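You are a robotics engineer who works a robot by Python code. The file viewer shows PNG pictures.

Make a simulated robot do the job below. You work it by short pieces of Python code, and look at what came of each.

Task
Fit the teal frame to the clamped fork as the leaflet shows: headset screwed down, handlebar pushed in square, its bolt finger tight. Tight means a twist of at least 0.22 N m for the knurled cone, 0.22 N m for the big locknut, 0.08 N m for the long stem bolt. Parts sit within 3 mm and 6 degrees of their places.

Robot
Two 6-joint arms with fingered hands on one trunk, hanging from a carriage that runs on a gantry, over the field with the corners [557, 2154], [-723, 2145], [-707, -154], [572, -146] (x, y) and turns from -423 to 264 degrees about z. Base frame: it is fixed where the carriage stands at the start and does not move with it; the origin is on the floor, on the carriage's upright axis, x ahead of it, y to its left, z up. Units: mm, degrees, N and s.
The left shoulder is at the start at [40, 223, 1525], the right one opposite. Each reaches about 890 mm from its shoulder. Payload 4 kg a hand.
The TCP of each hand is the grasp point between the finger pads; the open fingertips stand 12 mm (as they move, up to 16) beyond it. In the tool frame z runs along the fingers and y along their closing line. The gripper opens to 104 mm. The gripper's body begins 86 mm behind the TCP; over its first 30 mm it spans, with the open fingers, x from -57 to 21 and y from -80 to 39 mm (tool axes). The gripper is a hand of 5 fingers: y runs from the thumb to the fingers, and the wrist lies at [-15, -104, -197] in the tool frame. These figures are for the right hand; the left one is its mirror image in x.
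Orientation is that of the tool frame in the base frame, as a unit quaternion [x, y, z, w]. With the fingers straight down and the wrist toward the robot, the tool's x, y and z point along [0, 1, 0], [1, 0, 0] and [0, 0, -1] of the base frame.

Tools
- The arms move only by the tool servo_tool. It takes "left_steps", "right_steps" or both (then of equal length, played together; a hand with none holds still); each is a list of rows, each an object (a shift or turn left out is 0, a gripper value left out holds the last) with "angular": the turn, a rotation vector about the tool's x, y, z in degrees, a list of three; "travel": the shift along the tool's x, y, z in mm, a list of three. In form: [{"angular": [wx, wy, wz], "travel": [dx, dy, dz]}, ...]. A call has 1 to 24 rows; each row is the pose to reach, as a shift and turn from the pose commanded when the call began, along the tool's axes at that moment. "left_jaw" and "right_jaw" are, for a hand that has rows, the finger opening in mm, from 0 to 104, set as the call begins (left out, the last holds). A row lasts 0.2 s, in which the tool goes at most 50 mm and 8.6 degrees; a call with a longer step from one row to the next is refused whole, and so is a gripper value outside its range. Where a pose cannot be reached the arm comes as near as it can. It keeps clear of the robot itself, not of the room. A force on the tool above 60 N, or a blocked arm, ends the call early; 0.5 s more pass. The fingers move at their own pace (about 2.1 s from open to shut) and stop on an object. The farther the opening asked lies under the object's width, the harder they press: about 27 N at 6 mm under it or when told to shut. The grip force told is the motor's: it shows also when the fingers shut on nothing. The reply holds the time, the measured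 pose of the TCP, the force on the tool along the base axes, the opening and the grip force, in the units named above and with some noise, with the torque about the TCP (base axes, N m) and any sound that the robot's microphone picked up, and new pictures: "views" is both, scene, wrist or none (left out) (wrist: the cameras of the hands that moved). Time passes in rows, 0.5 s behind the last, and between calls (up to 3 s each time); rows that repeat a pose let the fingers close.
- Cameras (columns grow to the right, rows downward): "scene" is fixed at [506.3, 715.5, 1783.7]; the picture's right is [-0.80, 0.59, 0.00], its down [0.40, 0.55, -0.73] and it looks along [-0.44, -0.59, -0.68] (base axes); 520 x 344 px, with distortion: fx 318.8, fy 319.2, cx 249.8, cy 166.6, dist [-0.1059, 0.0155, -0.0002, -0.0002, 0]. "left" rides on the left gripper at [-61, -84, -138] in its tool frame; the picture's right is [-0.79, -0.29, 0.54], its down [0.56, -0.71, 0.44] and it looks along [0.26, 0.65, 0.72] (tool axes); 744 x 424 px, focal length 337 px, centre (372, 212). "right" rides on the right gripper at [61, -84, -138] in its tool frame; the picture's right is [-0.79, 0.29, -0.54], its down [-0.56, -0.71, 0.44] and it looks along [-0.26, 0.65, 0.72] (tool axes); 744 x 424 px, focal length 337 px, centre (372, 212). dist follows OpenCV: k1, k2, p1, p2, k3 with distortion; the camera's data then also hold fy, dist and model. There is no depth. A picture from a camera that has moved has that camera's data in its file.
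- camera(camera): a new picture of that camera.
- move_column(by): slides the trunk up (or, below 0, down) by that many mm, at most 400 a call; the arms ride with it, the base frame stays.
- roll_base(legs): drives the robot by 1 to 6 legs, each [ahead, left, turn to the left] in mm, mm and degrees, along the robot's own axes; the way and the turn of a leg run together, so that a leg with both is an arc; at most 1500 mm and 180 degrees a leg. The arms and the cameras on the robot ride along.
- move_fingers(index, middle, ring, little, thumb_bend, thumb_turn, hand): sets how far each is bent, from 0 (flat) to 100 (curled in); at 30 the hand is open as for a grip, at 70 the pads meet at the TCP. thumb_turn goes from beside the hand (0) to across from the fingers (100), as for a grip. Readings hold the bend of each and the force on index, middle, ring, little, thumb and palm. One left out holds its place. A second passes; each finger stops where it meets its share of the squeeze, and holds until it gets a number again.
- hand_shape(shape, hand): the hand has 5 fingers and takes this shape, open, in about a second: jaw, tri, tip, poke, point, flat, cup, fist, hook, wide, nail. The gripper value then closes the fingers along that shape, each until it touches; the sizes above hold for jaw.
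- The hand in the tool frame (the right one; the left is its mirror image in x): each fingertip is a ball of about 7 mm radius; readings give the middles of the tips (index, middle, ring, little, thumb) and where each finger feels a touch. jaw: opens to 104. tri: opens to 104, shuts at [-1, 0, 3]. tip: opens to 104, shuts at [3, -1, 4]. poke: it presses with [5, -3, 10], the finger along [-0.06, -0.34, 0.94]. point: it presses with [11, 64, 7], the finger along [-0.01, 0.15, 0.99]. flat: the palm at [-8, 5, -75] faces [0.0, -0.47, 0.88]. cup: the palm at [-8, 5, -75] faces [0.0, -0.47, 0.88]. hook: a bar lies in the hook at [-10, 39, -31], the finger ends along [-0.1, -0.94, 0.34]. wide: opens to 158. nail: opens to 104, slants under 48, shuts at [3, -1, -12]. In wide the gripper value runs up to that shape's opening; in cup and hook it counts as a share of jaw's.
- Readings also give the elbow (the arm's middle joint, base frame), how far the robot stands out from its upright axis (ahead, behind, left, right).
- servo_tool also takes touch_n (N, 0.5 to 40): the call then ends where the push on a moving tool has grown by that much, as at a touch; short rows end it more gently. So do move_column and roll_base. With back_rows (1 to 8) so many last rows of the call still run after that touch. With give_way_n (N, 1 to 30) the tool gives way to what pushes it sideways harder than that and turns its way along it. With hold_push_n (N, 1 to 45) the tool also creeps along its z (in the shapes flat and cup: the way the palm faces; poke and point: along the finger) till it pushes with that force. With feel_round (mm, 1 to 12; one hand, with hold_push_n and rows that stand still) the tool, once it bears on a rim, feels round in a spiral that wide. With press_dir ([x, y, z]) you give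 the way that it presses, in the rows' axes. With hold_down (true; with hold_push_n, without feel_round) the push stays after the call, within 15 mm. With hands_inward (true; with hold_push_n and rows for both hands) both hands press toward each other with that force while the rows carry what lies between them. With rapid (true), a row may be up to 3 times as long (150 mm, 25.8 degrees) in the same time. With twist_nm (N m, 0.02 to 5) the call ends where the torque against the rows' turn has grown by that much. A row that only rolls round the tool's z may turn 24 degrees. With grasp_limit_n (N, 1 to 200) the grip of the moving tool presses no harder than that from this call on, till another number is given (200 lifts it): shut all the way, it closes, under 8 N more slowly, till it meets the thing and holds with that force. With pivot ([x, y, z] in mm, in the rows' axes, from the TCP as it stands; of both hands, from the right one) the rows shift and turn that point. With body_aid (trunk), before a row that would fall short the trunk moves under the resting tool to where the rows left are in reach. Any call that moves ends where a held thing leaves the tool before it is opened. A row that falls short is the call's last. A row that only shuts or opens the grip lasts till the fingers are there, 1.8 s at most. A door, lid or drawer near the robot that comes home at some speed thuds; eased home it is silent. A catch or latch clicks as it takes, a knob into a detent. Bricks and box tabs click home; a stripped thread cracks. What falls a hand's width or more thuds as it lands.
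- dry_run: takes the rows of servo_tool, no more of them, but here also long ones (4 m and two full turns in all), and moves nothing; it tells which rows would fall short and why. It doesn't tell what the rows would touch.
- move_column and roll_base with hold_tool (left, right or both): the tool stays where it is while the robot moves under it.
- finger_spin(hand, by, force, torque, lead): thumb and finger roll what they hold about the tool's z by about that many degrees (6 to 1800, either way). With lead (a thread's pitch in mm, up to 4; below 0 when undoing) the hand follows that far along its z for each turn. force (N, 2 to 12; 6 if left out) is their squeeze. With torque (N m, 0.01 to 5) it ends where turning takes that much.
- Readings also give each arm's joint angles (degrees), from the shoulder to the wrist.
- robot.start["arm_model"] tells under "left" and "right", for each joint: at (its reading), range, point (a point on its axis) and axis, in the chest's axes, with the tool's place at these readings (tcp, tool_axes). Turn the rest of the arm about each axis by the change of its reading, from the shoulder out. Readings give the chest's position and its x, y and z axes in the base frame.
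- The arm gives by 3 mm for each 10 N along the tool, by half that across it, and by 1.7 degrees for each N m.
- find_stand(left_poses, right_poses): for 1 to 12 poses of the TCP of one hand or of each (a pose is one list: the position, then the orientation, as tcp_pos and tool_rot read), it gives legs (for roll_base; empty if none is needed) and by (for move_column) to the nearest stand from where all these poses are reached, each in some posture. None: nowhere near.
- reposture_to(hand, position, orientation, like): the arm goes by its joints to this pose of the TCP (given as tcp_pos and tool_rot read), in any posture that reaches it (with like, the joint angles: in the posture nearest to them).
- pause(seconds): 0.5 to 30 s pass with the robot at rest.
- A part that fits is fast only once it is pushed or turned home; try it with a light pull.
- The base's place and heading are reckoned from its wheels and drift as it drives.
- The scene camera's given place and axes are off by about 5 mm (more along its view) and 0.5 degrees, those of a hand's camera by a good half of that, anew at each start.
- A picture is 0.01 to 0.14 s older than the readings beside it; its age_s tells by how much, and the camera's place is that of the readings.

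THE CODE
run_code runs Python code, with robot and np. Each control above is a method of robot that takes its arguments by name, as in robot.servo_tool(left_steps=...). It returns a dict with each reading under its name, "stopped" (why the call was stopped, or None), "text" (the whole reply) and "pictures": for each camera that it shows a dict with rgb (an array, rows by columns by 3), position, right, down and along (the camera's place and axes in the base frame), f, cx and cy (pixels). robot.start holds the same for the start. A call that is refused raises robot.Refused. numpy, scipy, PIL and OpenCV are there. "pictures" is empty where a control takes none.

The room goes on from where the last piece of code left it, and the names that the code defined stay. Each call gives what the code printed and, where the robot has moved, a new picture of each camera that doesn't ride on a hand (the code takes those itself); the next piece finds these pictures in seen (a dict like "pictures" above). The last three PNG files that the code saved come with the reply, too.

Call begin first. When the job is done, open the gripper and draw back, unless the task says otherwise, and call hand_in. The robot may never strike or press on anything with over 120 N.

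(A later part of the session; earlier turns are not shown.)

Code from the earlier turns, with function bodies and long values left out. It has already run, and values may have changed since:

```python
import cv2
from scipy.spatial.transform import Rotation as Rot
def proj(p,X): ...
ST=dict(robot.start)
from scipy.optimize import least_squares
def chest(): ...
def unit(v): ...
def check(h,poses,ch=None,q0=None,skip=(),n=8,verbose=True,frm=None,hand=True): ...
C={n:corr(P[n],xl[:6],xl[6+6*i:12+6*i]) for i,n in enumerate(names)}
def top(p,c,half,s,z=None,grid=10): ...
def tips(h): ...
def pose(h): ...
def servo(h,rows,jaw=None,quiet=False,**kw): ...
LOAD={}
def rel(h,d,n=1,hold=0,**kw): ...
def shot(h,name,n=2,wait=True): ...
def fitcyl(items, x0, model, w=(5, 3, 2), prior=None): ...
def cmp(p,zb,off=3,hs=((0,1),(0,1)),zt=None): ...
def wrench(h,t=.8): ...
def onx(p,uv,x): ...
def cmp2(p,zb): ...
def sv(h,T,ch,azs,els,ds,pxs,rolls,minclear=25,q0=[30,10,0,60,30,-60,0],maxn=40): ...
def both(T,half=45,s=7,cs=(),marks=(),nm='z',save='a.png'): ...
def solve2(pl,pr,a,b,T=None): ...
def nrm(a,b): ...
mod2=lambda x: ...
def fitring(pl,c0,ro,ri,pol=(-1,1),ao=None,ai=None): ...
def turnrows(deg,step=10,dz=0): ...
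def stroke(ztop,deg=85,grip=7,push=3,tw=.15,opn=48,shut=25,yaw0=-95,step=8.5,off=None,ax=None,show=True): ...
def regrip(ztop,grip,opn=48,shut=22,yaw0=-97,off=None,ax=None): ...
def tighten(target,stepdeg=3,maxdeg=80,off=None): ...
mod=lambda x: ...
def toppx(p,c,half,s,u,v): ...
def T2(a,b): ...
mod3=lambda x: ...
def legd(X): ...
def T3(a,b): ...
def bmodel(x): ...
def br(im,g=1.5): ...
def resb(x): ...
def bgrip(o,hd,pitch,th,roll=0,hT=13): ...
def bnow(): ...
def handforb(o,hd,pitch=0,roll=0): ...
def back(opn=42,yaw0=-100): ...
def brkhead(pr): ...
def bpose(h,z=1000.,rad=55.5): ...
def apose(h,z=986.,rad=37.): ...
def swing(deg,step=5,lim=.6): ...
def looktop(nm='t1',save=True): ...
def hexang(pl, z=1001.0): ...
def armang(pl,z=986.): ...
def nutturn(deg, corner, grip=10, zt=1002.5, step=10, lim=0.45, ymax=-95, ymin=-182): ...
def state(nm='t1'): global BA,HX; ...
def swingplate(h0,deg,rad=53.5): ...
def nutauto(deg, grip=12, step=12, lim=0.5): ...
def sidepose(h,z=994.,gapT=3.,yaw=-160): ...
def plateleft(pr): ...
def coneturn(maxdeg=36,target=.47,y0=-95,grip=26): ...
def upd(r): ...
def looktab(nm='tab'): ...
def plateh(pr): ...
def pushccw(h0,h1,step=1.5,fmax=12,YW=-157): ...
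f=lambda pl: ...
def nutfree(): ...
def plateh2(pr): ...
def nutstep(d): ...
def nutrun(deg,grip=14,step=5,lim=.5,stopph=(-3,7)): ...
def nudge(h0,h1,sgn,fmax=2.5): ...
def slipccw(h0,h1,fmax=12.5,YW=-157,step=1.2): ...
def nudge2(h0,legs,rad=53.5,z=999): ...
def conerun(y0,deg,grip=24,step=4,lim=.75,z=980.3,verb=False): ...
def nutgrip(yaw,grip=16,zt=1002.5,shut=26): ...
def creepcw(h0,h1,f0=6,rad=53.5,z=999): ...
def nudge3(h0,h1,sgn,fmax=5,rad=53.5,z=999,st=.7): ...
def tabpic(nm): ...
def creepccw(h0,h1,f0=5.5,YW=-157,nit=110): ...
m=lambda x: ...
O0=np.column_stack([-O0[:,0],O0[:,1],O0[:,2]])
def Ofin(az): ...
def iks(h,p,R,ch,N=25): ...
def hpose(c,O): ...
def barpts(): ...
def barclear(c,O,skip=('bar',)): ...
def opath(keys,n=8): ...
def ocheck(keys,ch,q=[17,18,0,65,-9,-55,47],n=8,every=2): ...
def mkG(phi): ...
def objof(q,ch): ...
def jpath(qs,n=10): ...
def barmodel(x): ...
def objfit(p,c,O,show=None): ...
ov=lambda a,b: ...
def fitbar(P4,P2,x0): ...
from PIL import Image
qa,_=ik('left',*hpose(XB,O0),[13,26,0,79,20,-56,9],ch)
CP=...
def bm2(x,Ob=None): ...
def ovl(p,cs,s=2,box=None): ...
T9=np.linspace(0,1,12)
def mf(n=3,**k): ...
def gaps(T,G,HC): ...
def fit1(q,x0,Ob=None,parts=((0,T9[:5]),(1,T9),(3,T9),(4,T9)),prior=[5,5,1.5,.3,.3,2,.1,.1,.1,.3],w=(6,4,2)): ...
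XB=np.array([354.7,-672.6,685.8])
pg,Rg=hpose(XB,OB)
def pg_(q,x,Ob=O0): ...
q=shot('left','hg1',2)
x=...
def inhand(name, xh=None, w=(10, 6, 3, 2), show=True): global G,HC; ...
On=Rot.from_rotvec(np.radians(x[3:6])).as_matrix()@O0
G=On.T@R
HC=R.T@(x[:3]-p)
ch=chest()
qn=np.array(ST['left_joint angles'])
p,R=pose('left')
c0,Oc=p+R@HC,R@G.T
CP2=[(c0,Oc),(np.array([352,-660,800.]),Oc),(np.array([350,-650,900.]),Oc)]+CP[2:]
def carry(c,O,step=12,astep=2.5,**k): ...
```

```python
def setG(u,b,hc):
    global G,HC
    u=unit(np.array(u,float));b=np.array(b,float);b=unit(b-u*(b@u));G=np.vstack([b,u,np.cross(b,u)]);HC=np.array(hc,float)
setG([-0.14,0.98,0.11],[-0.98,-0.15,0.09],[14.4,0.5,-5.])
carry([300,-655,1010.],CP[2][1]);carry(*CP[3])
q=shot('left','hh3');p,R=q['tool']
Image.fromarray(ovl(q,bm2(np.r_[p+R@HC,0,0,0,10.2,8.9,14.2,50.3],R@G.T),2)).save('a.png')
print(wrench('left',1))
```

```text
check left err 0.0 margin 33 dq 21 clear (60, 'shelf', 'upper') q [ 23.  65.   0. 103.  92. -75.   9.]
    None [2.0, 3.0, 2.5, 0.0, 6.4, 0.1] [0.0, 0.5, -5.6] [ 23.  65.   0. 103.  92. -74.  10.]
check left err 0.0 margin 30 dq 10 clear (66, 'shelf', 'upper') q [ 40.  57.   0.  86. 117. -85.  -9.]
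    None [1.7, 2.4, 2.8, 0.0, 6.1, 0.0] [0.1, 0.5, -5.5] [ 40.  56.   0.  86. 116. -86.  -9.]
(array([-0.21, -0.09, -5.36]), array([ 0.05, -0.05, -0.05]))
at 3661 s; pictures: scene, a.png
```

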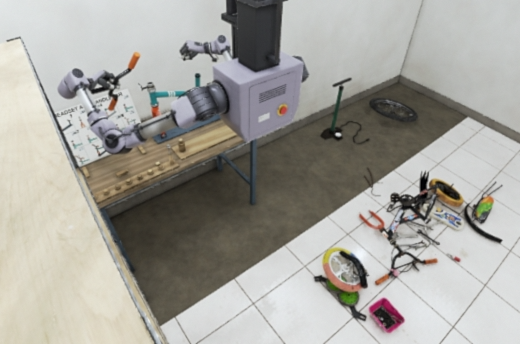

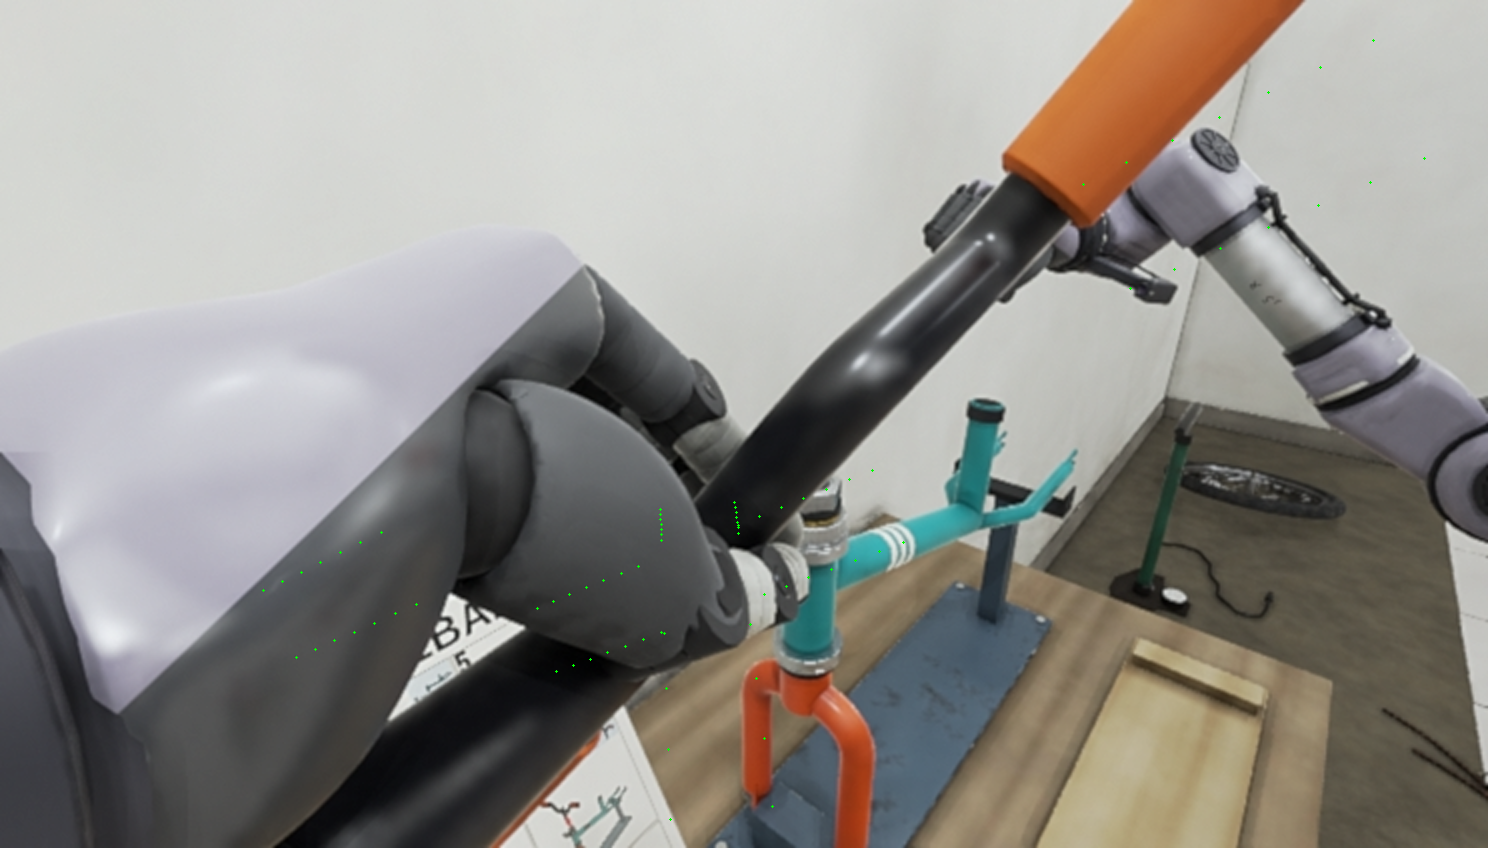

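```python
q2=shot('right','hi1',2)
print(ST['left_finger forces'],ST['left_bend'],np.array(ST['left_fingertips']).round(1).tolist(),ST.get('left_touch'))
print(pose('left'))
uv=proj(q2,pose('left')[0][None])[0];print(uv)
Image.fromarray(q2['rgb']).resize((1488,848),Image.LANCZOS).save('a.png')
u0,v0=int(uv[0]),int(uv[1]);c=q2['rgb'][max(0,v0-130):v0+130,max(0,u0-160):u0+160];Image.fromarray(cv2.resize(c,None,fx=4,fy=4,interpolation=cv2.INTER_CUBIC)).save('b.png')
r=robot.camera(camera='scene');Image.fromarray(cv2.resize(r['pictures']['scene']['rgb'][30:180,40:200],None,fx=6,fy=6,interpolation=cv2.INTER_CUBIC)).save('c.png')
```

```text
[1.7, 2.4, 3.0, 0.0, 6.2, 0.1] [71.0, 58.0, 69.0, 31.0, 69.0, 100.0] [[-6.3, 5.2, 2.8], [9.7, 22.1, 4.5], [26.9, 9.6, 0.4], [53.5, 54.3, -17.9], [-0.6, -6.6, 1.5]] [[-7.1, 10.1, -15.2], [11.6, 19.7, -0.5], [21.9, 8.6, -1.1], None, [-1.9, -6.0, -8.2]]
(array([ 239.11, -660.63, 1094.95]), array([[ 0.51, -0.47, -0.72],
       [-0.61, -0.79,  0.08],
       [-0.61,  0.4 , -0.69]]))
[169.15  34.1 ]
at 3661 s; pictures: scene, a.png, b.png, c.png
```

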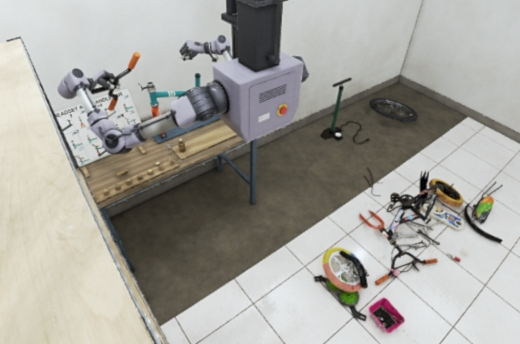

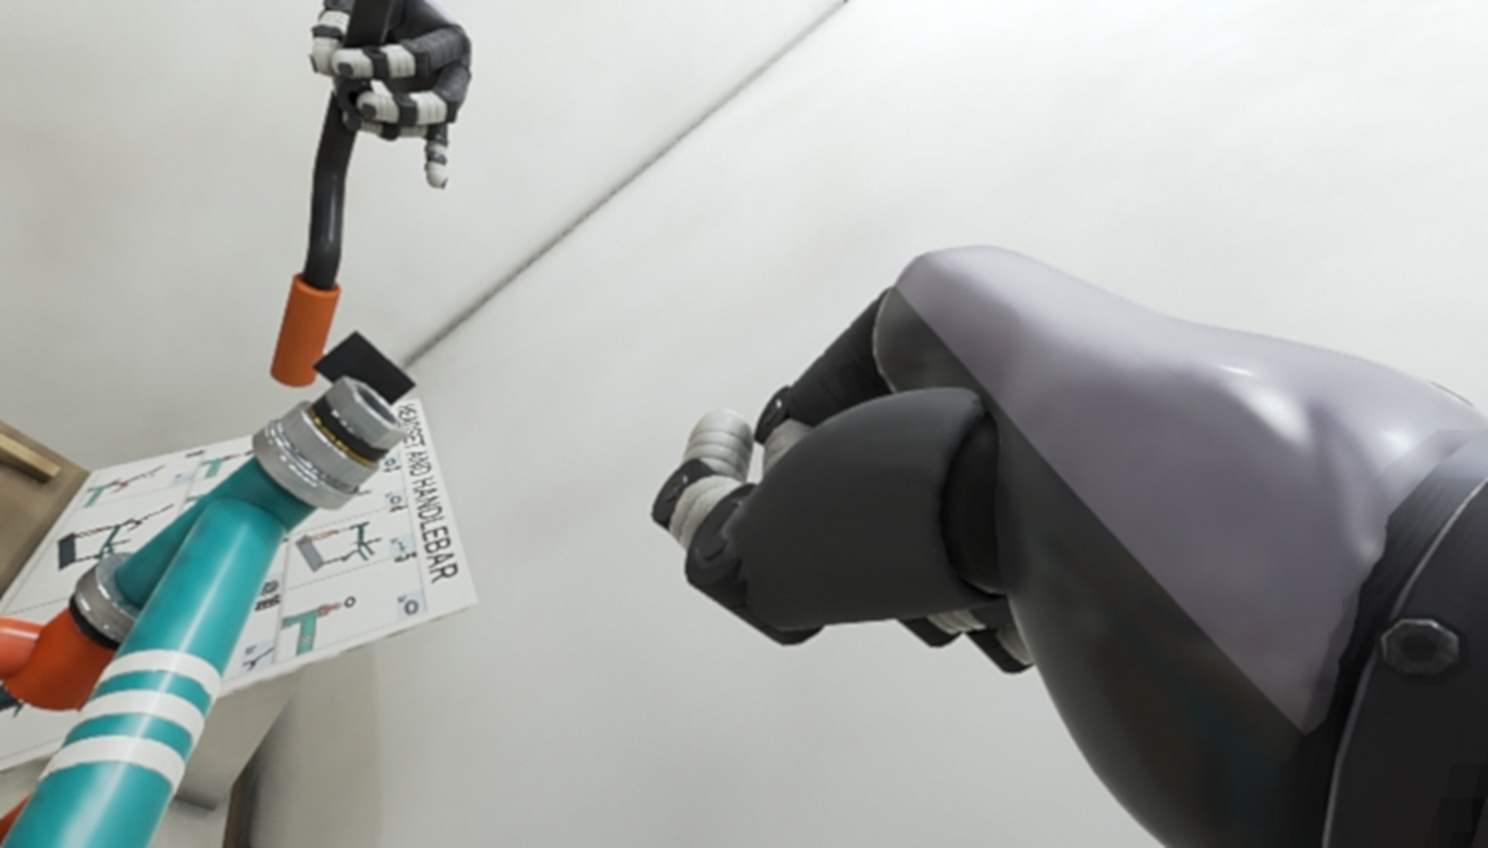

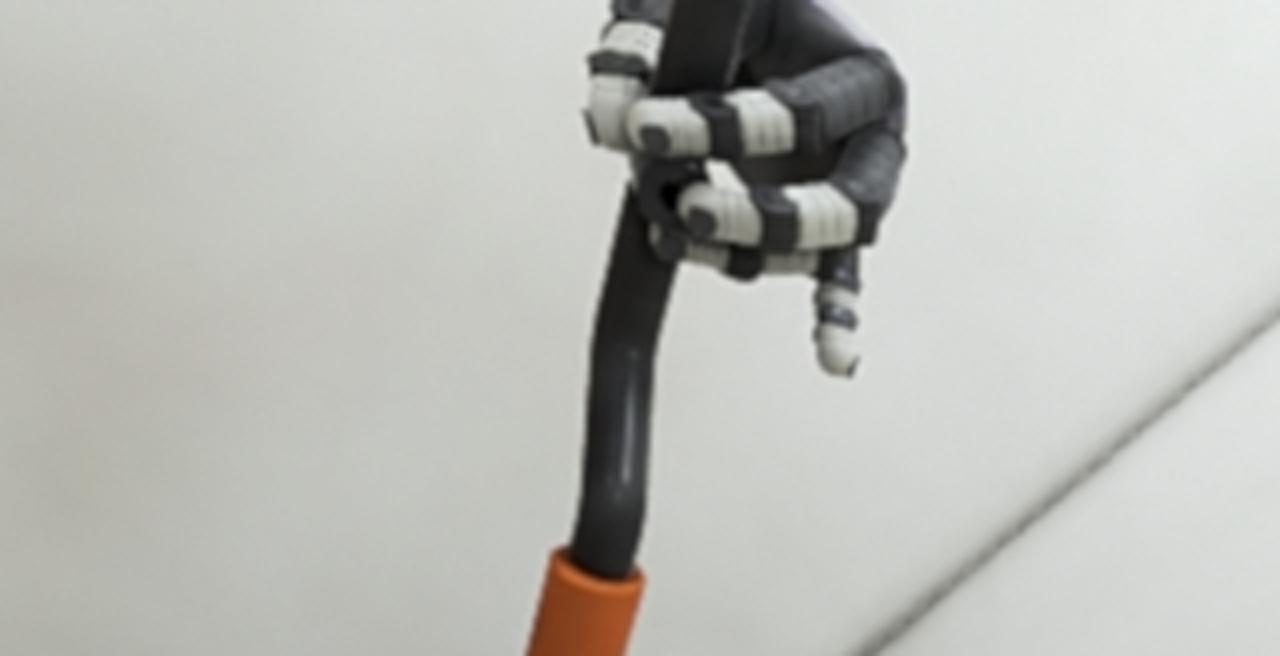

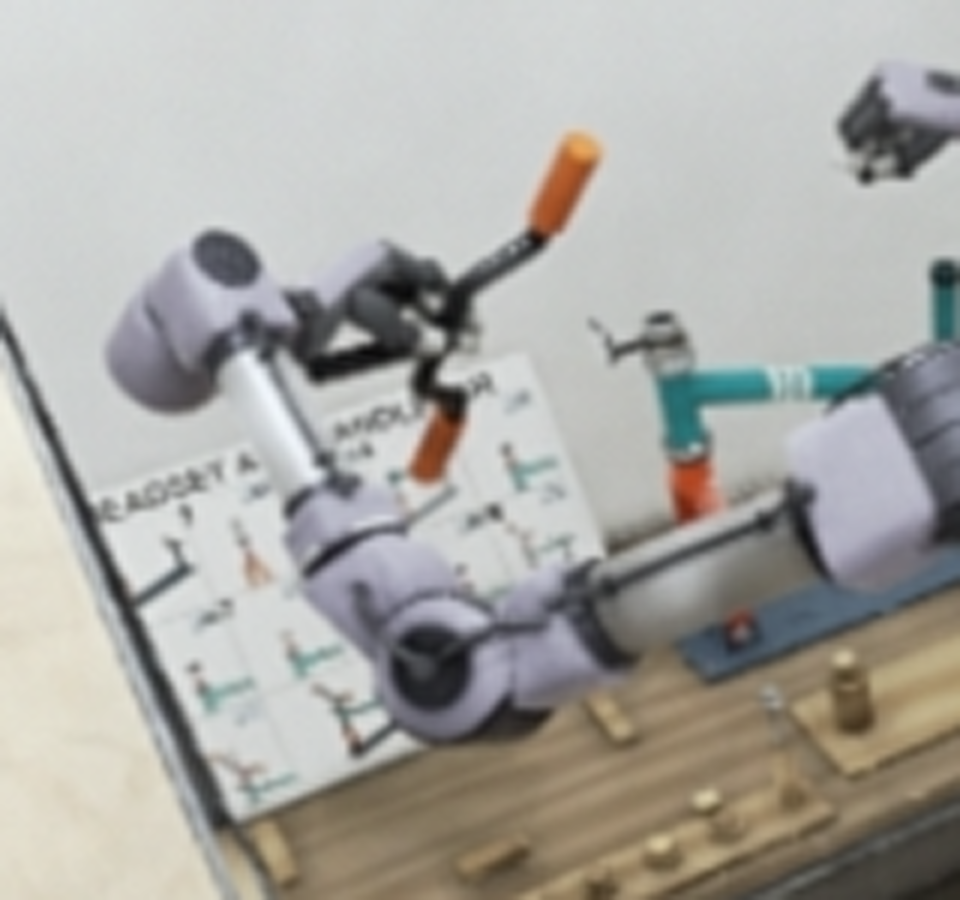

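```python
qL=C['hh3'];qR=C['hi1'];p,R=qL['tool'];c0=p+R@HC;Oi=R@G.T
pts=[(qL,(115,50,0),(525,93.5)),(qR,(-115,50,0),(158.5,142)),(qR,(-195,50,0),(146.5,188)),(qR,(0,24,0),(177,47.5))]
def res(x):
    O=Rot.from_rotvec(x[3:6]).as_matrix()@Oi;o=[proj(q,(x[:3]+O@np.array(a,float))[None])[0]-uv for q,a,uv in pts]
    hc=R.T@(x[:3]-p);return np.r_[np.concatenate(o),(hc-[12,0,-10])/4]
s=least_squares(res,np.r_[c0,0,0,0]);print(s.fun.round(1))
O1=Rot.from_rotvec(s.x[3:6]).as_matrix()@Oi;c1=s.x[:3]
print('HC',(R.T@(c1-p)).round(1),'G',(O1.T@R).round(2))
x0=np.r_[c1,0,0,0,10.2,8.9,14.2,50.3]
Image.fromarray(np.vstack([ovl(qL,bm2(x0,O1),2),ovl(qR,bm2(x0,O1),2)[:500]])).save('a.png')
```

```text
[-0.1  0.2  0.4 -1.1 -0.3  0.8  0.2 -0.1 -0.6 -0.1  0.2]
HC [ 9.7 -0.6 -9.3] G [[-0.96  0.09 -0.27]
 [-0.15  0.65  0.74]
 [ 0.24  0.75 -0.61]]
at 3661 s; pictures: a.png
```

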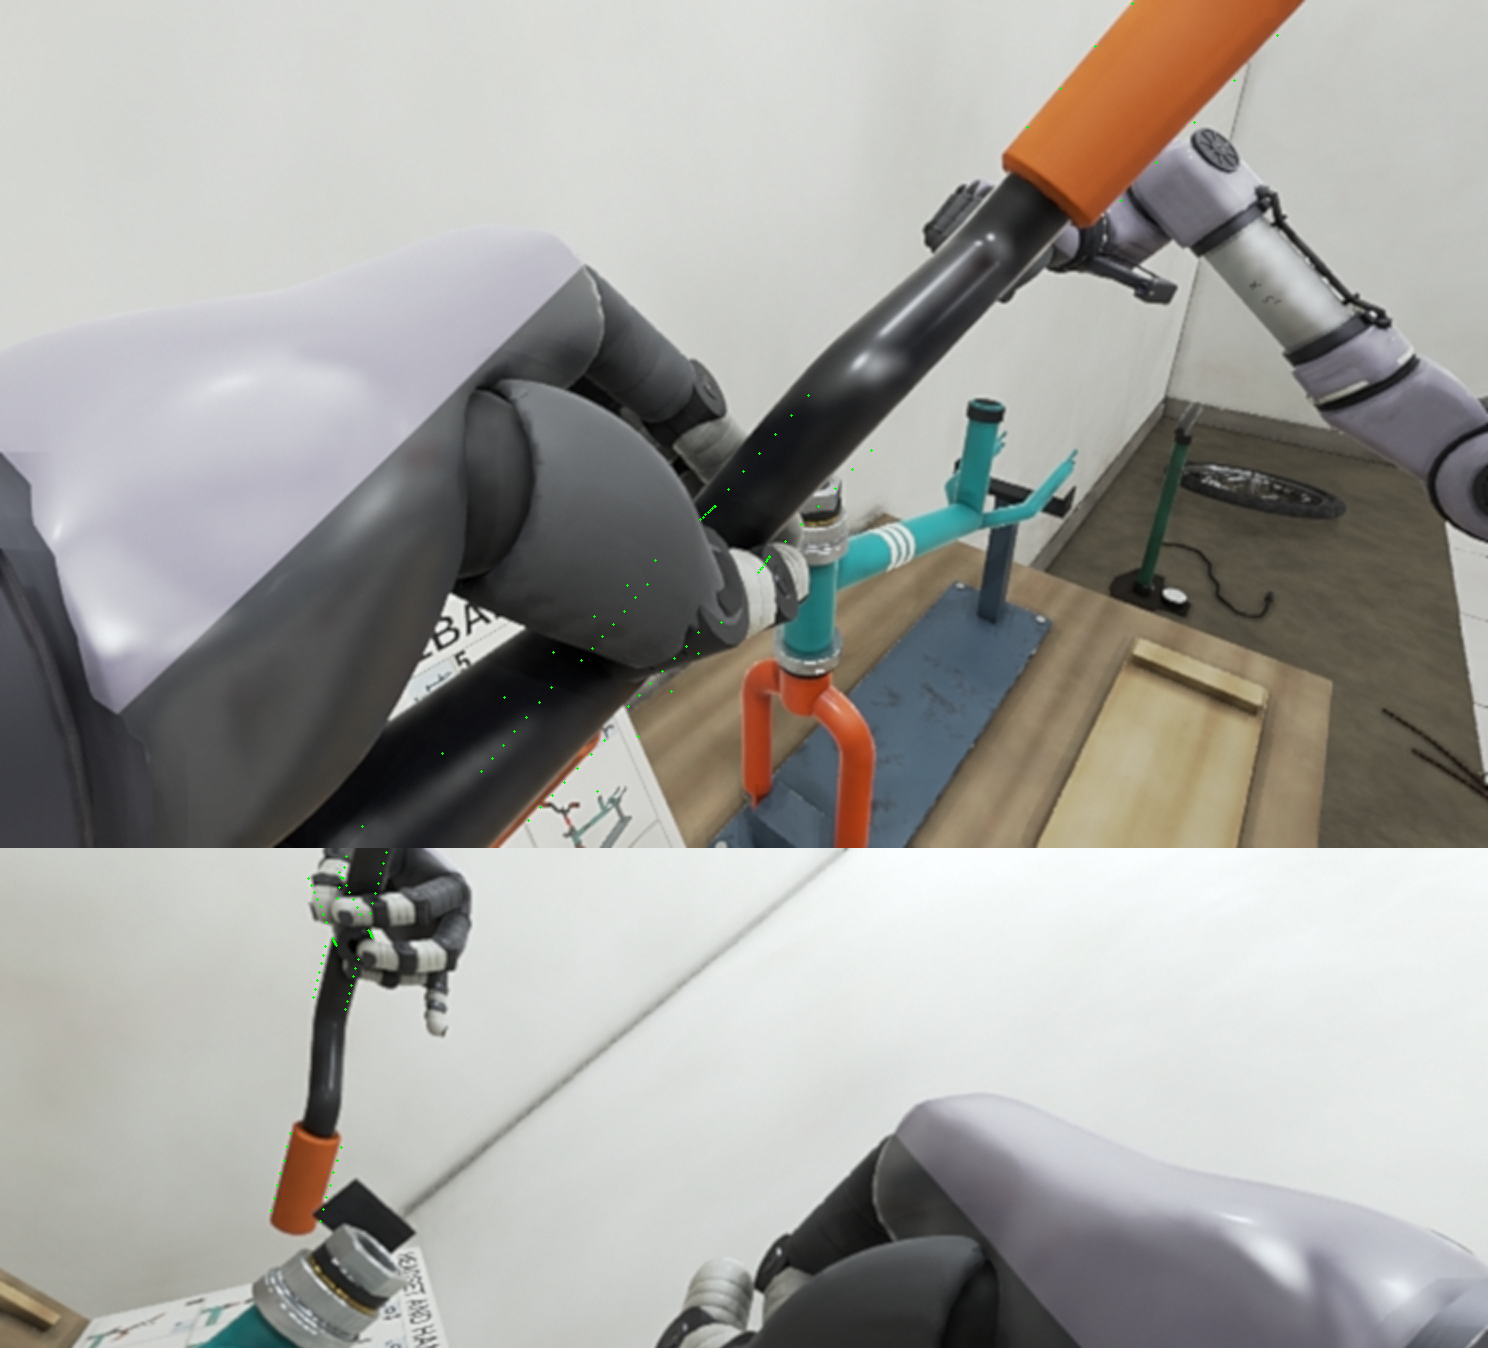

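```python
O2=Rot.from_rotvec(O1[:,0]*np.radians(-7)).as_matrix()@O1
print((O2.T@R).round(2))
c2=c1+O1@[0,50,0]-O2@[0,50,0]
it=[(qL,0,T9[4:9],sg) for sg in (1,-1)]+[(qL,1,T9[2:10],sg) for sg in (1,-1)]+[(qL,4,T9[:6],sg) for sg in (1,-1)]+[(qR,k,T9,sg) for k in (5,) for sg in (1,-1)]+[(qR,2,T9[6:],sg) for sg in (1,-1)]
x,e=fitcyl(it,np.r_[c2,0,0,0,10.2,8.9,14.2,50.3],lambda x:bm2(x,O2),w=(14,8,4,2),prior=[3,3,3,5,5,5,.05,.05,.05,.1]);print(x.round(1),e)
O3=Rot.from_rotvec(np.radians(x[3:6])).as_matrix()@O2;G=O3.T@R;HC=R.T@(x[:3]-p);print(HC.round(1),G.round(2))
Image.fromarray(ovl(qL,bm2(x,O2),2)).save('a.png')
Rpick=C['hh2']['tool'][1];ppick=C['hh2']['tool'][0]
setG_old=np.array([[-0.98,-0.15,0.09],[-0.14,0.98,0.11]])
Rmid=R@Rot.from_rotvec(Rot.from_matrix(R.T@Rpick).as_rotvec()*.5).as_matrix()
BK=[(p,R),(np.array([290,-640,1020.]),Rmid),(np.array([340,-640,920.]),Rpick)]
ocheck([(a+b@HC,b@G.T) for a,b in BK],chest(),np.array(ST['left_joint angles']),n=4,every=1)
```

```text
[[-0.96  0.09 -0.27]
 [-0.18  0.56  0.81]
 [ 0.22  0.83 -0.52]]
[ 257.1 -666.5 1099.8   -1.5    0.     5.2   10.2    9.1   13.8   50.3] 0.13947020044542086
[  9.9  -1.9 -16.7] [[-0.97  0.11 -0.23]
 [-0.11  0.62  0.78]
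 [ 0.23  0.78 -0.58]]
[ 269. -660. 1083.] [ 33.  62.   0.  92. 114. -78.  -6.] 0.0 (71, 'shelf', 'upper') (123, 'leaf')
[ 282. -653. 1065.] [ 26.  68.   0.  98. 110. -70.  -2.] 0.0 (56, 'shelf', 'upper') (134, 'leaf')
[ 294. -646. 1048.] [ 18.  75.   0. 104. 107. -61.   3.] 0.0 (43, 'shelf', 'upper') (138, 'brk')
[ 306. -639. 1031.] [  6.  85.   0. 109. 104. -49.  10.] 0.0 (32, 'shelf', 'upper') (122, 'brk')
[ 317. -638. 1007.] [ -3.  91.   0. 112.  93. -41.  22.] 1.7 (31, 'shelf', 'upper') (94, 'brk')
[ 328. -637.  983.] [ -5.  87.   0. 115.  75. -45.  35.] 0.3 (31, 'shelf', 'upper') (60, 'brk')
[ 339. -636.  960.] [-18.  97.   0. 116.  61. -36.  55.] 0.0 (33, 'shelf', 'upper') (48, 'brk')
[ 350. -635.  936.] [-29. 104.   0. 115.  46. -35.  75.] 0.0 (41, 'shelf', 'upper') (58, 'brk')
at 3661 s; pictures: a.png
```

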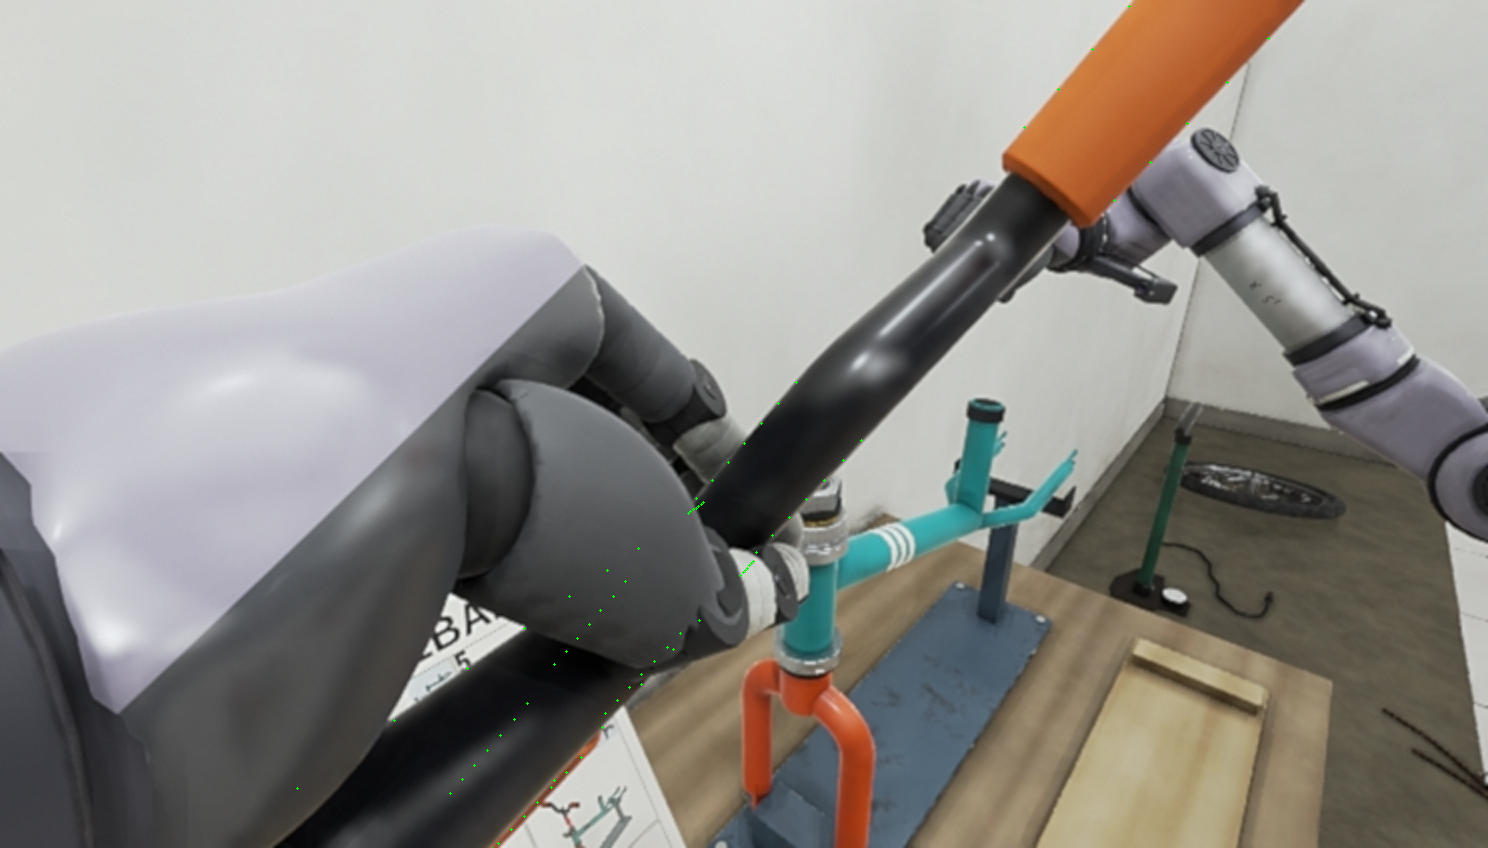

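```python
Gn,HCn=G.copy(),HC.copy()
setG([-0.14,0.98,0.11],[-0.98,-0.15,0.09],[14.4,0.5,-5.]);pA,RA=hpose(np.array([300,-655,1010.]),CP[2][1])
G,HC=Gn,HCn
def Opitch(th,yaw=0): return Rot.from_euler('z',yaw,degrees=True).as_matrix()@Rot.from_euler('x',th,degrees=True).as_matrix()@O0
print(Opitch(51)[:,1])
pD,RD=hpose(np.array([354.,-690,800]),Opitch(51));print(RD.round(2))
pE=np.array([335,-675,915.])
BK=[(p,R),(pA+[0,-10,0],RA),(pE,RD),(pD,RD)]
ocheck([(a+b@HC,b@G.T) for a,b in BK],chest(),np.array(ST['left_joint angles']),n=4,every=1)
print(check('left',[hpose(np.array([354.,-691,725]),Opitch(51))],skip=('bar',),q0=qa))
# blocks in the last flat picture
im=top(C['hh2'],np.array([300,-680,672.]),140,4,grid=20);Image.fromarray(im).save('a.png')
```

```text
[ 0.   -0.63 -0.78]
[[ 0.97 -0.11  0.23]
 [-0.11 -0.99 -0.04]
 [ 0.23  0.01 -0.97]]
[ 268. -665. 1080.] [ 36.  59.   0.  90. 111. -82.  -5.] 0.0 (81, 'shelf', 'upper') (118, 'leaf')
[ 279. -664. 1061.] [ 32.  61.   0.  94. 105. -80.  -1.] 0.0 (75, 'shelf', 'upper') (123, 'leaf')
[ 290. -663. 1042.] [ 29.  62.   0.  98.  97. -78.   4.] 0.0 (72, 'shelf', 'upper') (123, 'brk')
[ 302. -662. 1022.] [ 27.  61.   0. 101.  89. -78.   9.] 0.0 (73, 'shelf', 'upper') (102, 'brk')
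[ 311. -665. 1000.] [ 24.  58.   0. 104.  76. -80.   9.] 0.0 (81, 'shelf', 'upper') (74, 'brk')
[ 321. -668.  978.] [ 23.  54.   0. 107.  62. -82.   8.] 0.0 (97, 'shelf', 'upper') (56, 'brk')
[ 331. -671.  956.] [ 21.  47.   0. 108.  47. -85.   4.] 0.0 (121, 'shelf', 'upper') (55, 'brk')
[ 341. -674.  934.] [ 20.  40.   0. 108.  31. -87.  -1.] 0.0 (153, 'shelf', 'upper') (77, 'frame')
[ 344. -678.  900.] [ 18.  38.   0. 105.  29. -82.  -3.] 0.0 (162, 'shelf', 'upper') (78, 'frame')
[ 347. -682.  867.] [ 16.  36.   0. 101.  27. -77.  -5.] 0.0 (173, 'shelf', 'upper') (77, 'fork')
[ 351. -686.  833.] [ 16.  34.   0.  97.  25. -73.  -7.] 0.0 (159, 'leaf', 'palm') (80, 'fork')
[ 354. -690.  800.] [ 15.  31.   0.  92.  24. -68. -10.] 0.0 (140, 'leaf', 'palm') (79, 'bench')
check left err 0.0 margin 50 dq 12 clear (22, 'bench', 'f0') q [ 14.  27.   0.  81.  21. -57. -14.]
(4.730781004059823e-13, (22, 'bench', 'f0'), array([ 14.47,  26.74,   0.  ,  80.79,  21.26, -56.87, -14.08]))
at 3661 s; pictures: a.png
```

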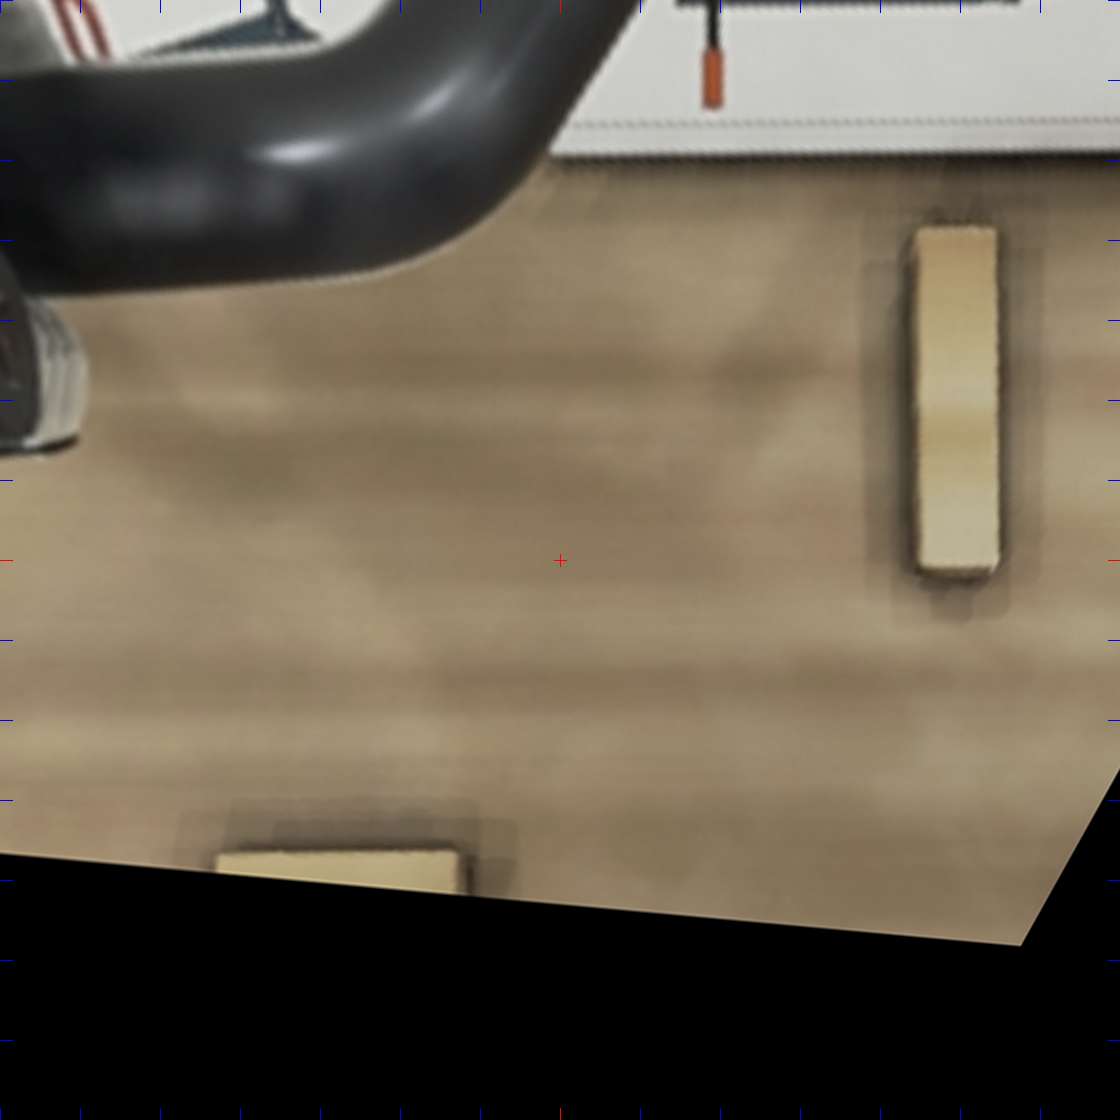

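```python
def toO(a,b): return a+b@HC,b@G.T
def chk(name):
    q=shot('left',name,1,wait=False);p,R=q['tool']
    im=ovl(q,bm2(np.r_[p+R@HC,0,0,0,10.2,8.9,14.2,50.3],R@G.T),1);return im
ims=[]
carry(*toO(*BK[1]),step=8,astep=1.6);ims.append(chk('hj1'))
carry(*toO(*BK[2]),step=8,astep=1.6);ims.append(chk('hj2'))
Image.fromarray(np.vstack(ims)).resize((1116,1272)).save('a.png');print(ST['left_touch'],ST['left_bend'])
```

```text
check left err 0.0 margin 34 dq 11 clear (72, 'shelf', 'upper') q [ 27.  61.   0. 101.  89. -78.   9.]
check left err 0.0 margin 33 dq 6 clear (74, 'shelf', 'upper') q [ 32.  61.   0.  94. 105. -80.  -1.]
    None [2.0, 2.5, 2.7, 0.1, 6.0, 0.0] [-1.2, 0.1, -4.9] [ 32.  61.   0.  94. 105. -79.  -1.]
check left err 0.0 margin 37 dq 9 clear (72, 'shelf', 'upper') q [ 26.  61.   0. 101.  89. -78.   9.]
    None [1.9, 2.8, 2.4, 0.0, 5.8, 0.0] [-0.5, -0.2, -5.2] [ 26.  62.   0. 101.  89. -78.   8.]
check left err 0.0 margin 28 dq 21 clear (84, 'shelf', 'upper') q [ 20.  40.   0. 108.  31. -87.  -1.]
check left err 0.0 margin 33 dq 14 clear (80, 'shelf', 'upper') q [ 23.  54.   0. 107.  63. -82.   8.]
    None [1.9, 3.4, 1.9, 0.0, 5.5, 0.0] [-0.2, 0.1, -4.6] [ 22.  54.   0. 107.  63. -82.   8.]
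check left err 0.0 margin 28 dq 16 clear (120, 'shelf', 'upper') q [ 20.  40.   0. 108.  31. -87.  -1.]
    None [2.0, 3.6, 1.5, 0.1, 5.4, 0.1] [0.2, -0.5, -4.7] [ 20.  40.   0. 108.  31. -87.  -2.]
[[-7.2, 9.5, -15.3], [10.6, 20.1, -0.1], [23.1, 8.8, -1.5], None, [-1.6, -4.1, -5.8]] [71.0, 58.0, 68.0, 31.0, 69.0, 100.0]
at 3674 s; pictures: scene, a.png
```

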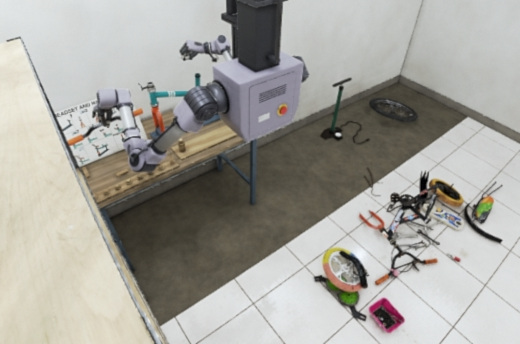

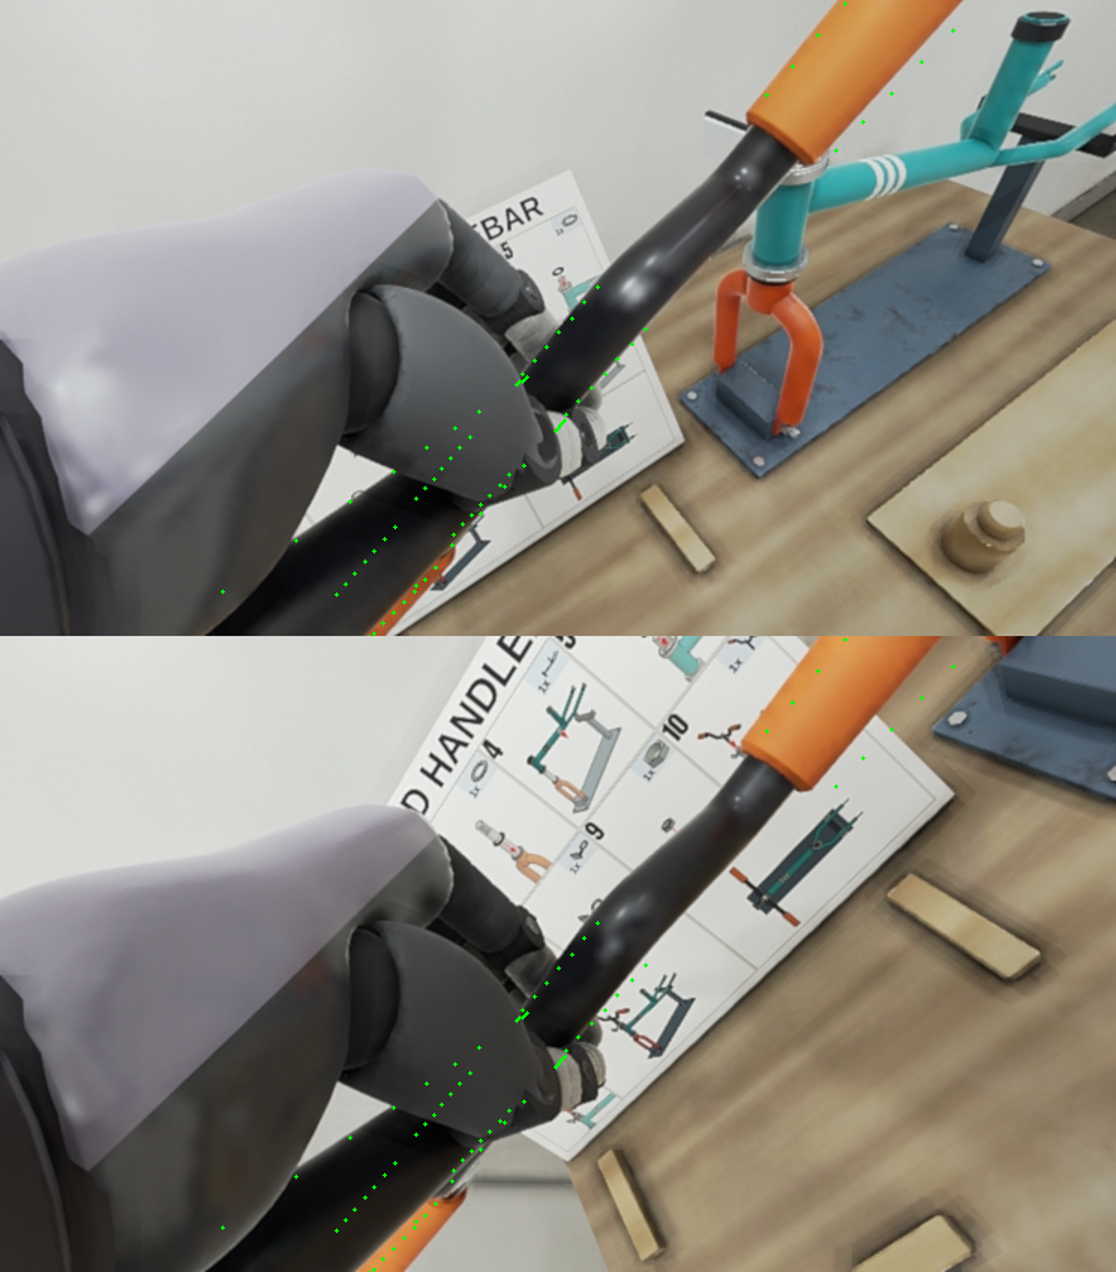

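```python
def inhand2(name,w=(12,7,4,2),q=None,parts=((0,T9[4:9]),(1,T9[3:10]),(4,T9[:5])),pr=1.):
    global G,HC
    q=shot('left',name,1,wait=False) if q is None else q
    p,R=q['tool'];c=p+R@HC;O=R@G.T
    it=[(q,k,t,sg) for k,t in parts for sg in (1,-1)]
    x,e=fitcyl(it,np.r_[c,0,0,0,10.2,8.9,14.,50.3],lambda x:bm2(x,O),w=w,prior=[pr,pr,pr,5,5,5,.05,.05,.05,.1])
    On=Rot.from_rotvec(np.radians(x[3:6])).as_matrix()@O;G=On.T@R;HC=R.T@(x[:3]-p)
    print('   rot',x[3:6].round(1),'HC',HC.round(1),'c',x[:3].round(1),'b',On[:,0].round(3),'u',On[:,1].round(3),round(e,2))
    return ovl(q,bm2(x,O),2)
im1=inhand2('',q=C['hj2'])
th=np.degrees(np.arcsin(-(pose('left')[1]@G.T)[2,1]));print(th)
cD=np.array([355,-721+50.3*np.cos(np.radians(th)),686+50.3*np.sin(np.radians(th))])
carry(cD+[0,0,25],Opitch(th,.5),step=14,astep=1.5)
im2=inhand2('hj3')
Image.fromarray(np.vstack([im1,im2])).resize((1116,1272)).save('a.png');print(ST['left_touch'],ST['left_bend'])
```

```text
rot [0.4 1.7 2.3] HC [  9.8  -2.8 -17.1] c [ 340.8 -672.4  933.7] b [-1.   -0.04  0.03] u [ 0.   -0.62 -0.78] 0.19
51.50796287859516
check left err 0.0 margin 35 dq 8 clear (51, 'bench', 'f0') q [ 14.  28.   0.  85.  22. -60. -15.]
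    None [2.3, 3.4, 1.2, 0.0, 2.5, 0.0] [-0.1, 0.3, -4.5] [ 14.  28.   0.  84.  22. -60. -15.]
   rot [ 1.2  3.7 -1.7] HC [ 12.9  -3.7 -15.3] c [ 358.1 -689.3  749. ] b [-1.    0.02  0.06] u [-0.06 -0.61 -0.79] 0.21
[[0.4, 5.4, 1.1], [10.8, 19.2, 0.4], [23.2, 8.4, 0.1], None, [2.3, -11.7, -18.0]] [72.0, 58.0, 68.0, 31.0, 71.0, 100.0]
at 3678 s; pictures: scene, a.png
```

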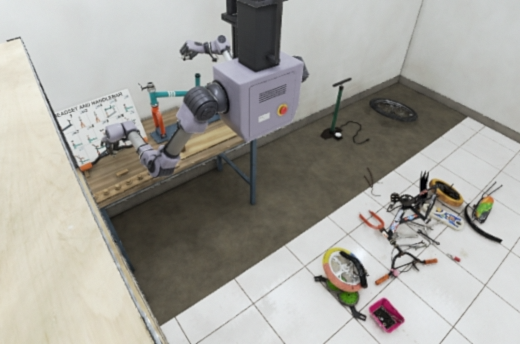

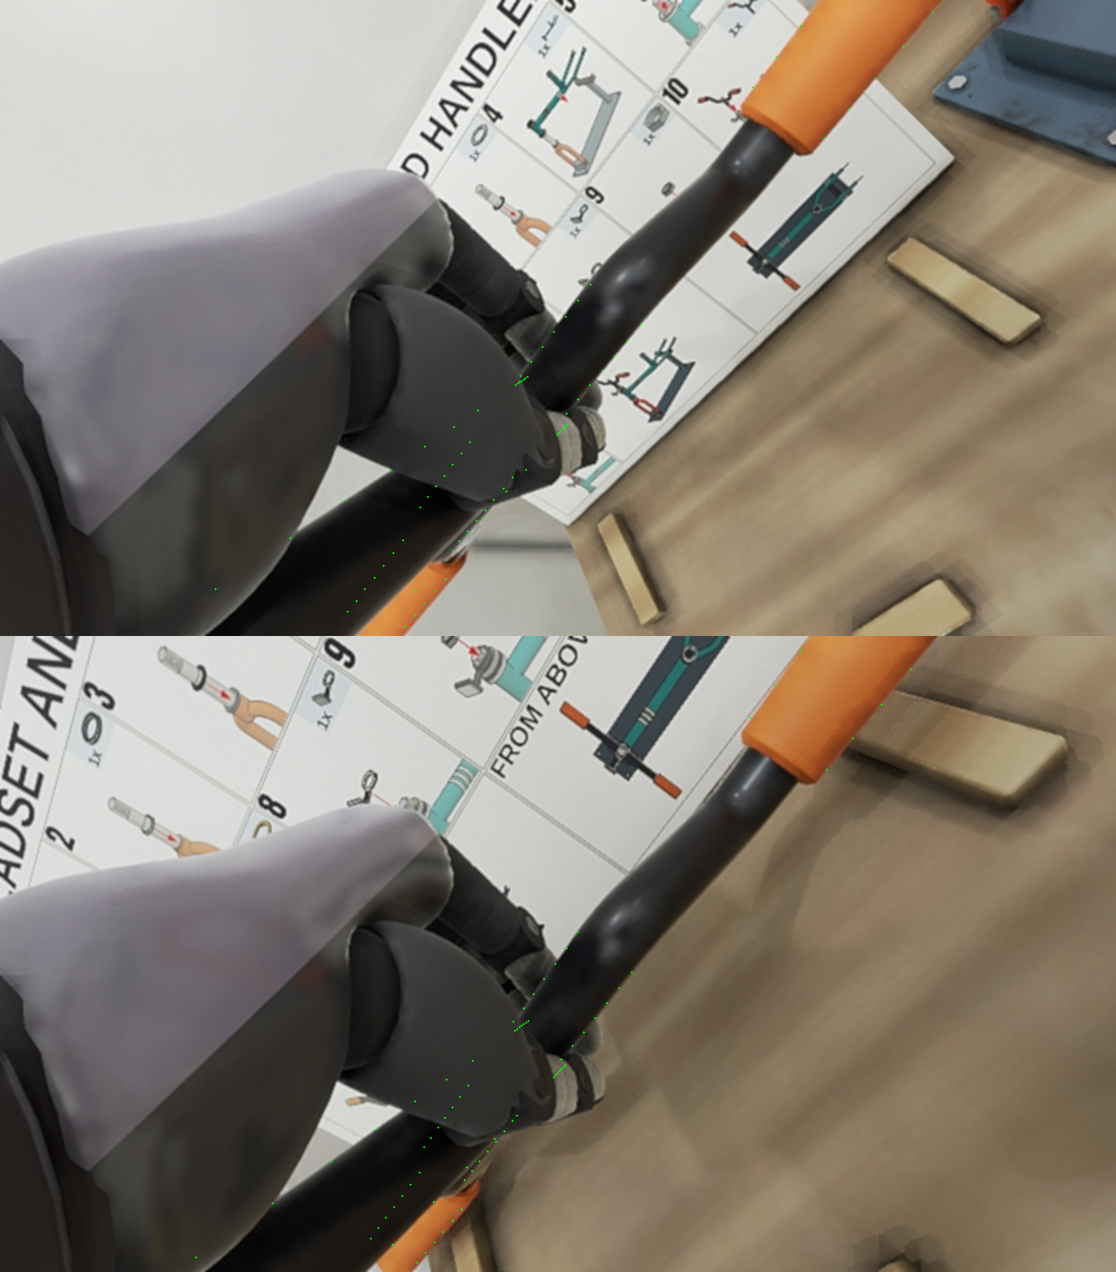

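```python
for k in range(4):
    rel('left',[-0.3,0,-6.5],3,quiet=True);print(wrench('left',.5),ST['left_finger forces'])
im=inhand2('hj4');Image.fromarray(im).save('a.png');print(ST['left_touch'],ST['left_bend'],tips('left').round())
```

```text
(array([ 0.37,  0.1 , -5.01]), array([ 0.01,  0.06, -0.01])) [2.2, 3.2, 1.3, 0.1, 2.5, 0.1]
(array([ 0.03,  0.11, -4.8 ]), array([ 0.04, -0.01, -0.01])) [1.9, 3.2, 1.4, 0.1, 2.6, 0.1]
(array([ 0.04, -0.05, -4.08]), array([ 0.  , -0.1 ,  0.02])) [1.5, 3.4, 1.5, 0.1, 3.0, 0.1]
(array([ 1.14,  1.52, -0.59]), array([-0.06,  0.01, -0.03])) [1.6, 0.5, 0.6, 0.1, 4.2, 0.0]
   rot [-1.4 -4.4 -2. ] HC [ 12.2  -3.9 -18.6] c [ 355.6 -688.9  726.4] b [-1.    0.06 -0.02] u [-0.02 -0.62 -0.78] 0.14
[[-7.2, 8.4, -17.1], [11.3, 18.2, -1.5], [20.7, 9.1, -0.7], None, [-1.5, -11.5, -18.7]] [72.0, 59.0, 69.0, 31.0, 69.0, 100.0] [[ 342. -693.  703.]
 [ 356. -714.  704.]
 [ 372. -706.  713.]
 [ 387. -752.  737.]
 [ 350. -685.  703.]]
at 3684 s; pictures: scene, a.png
```

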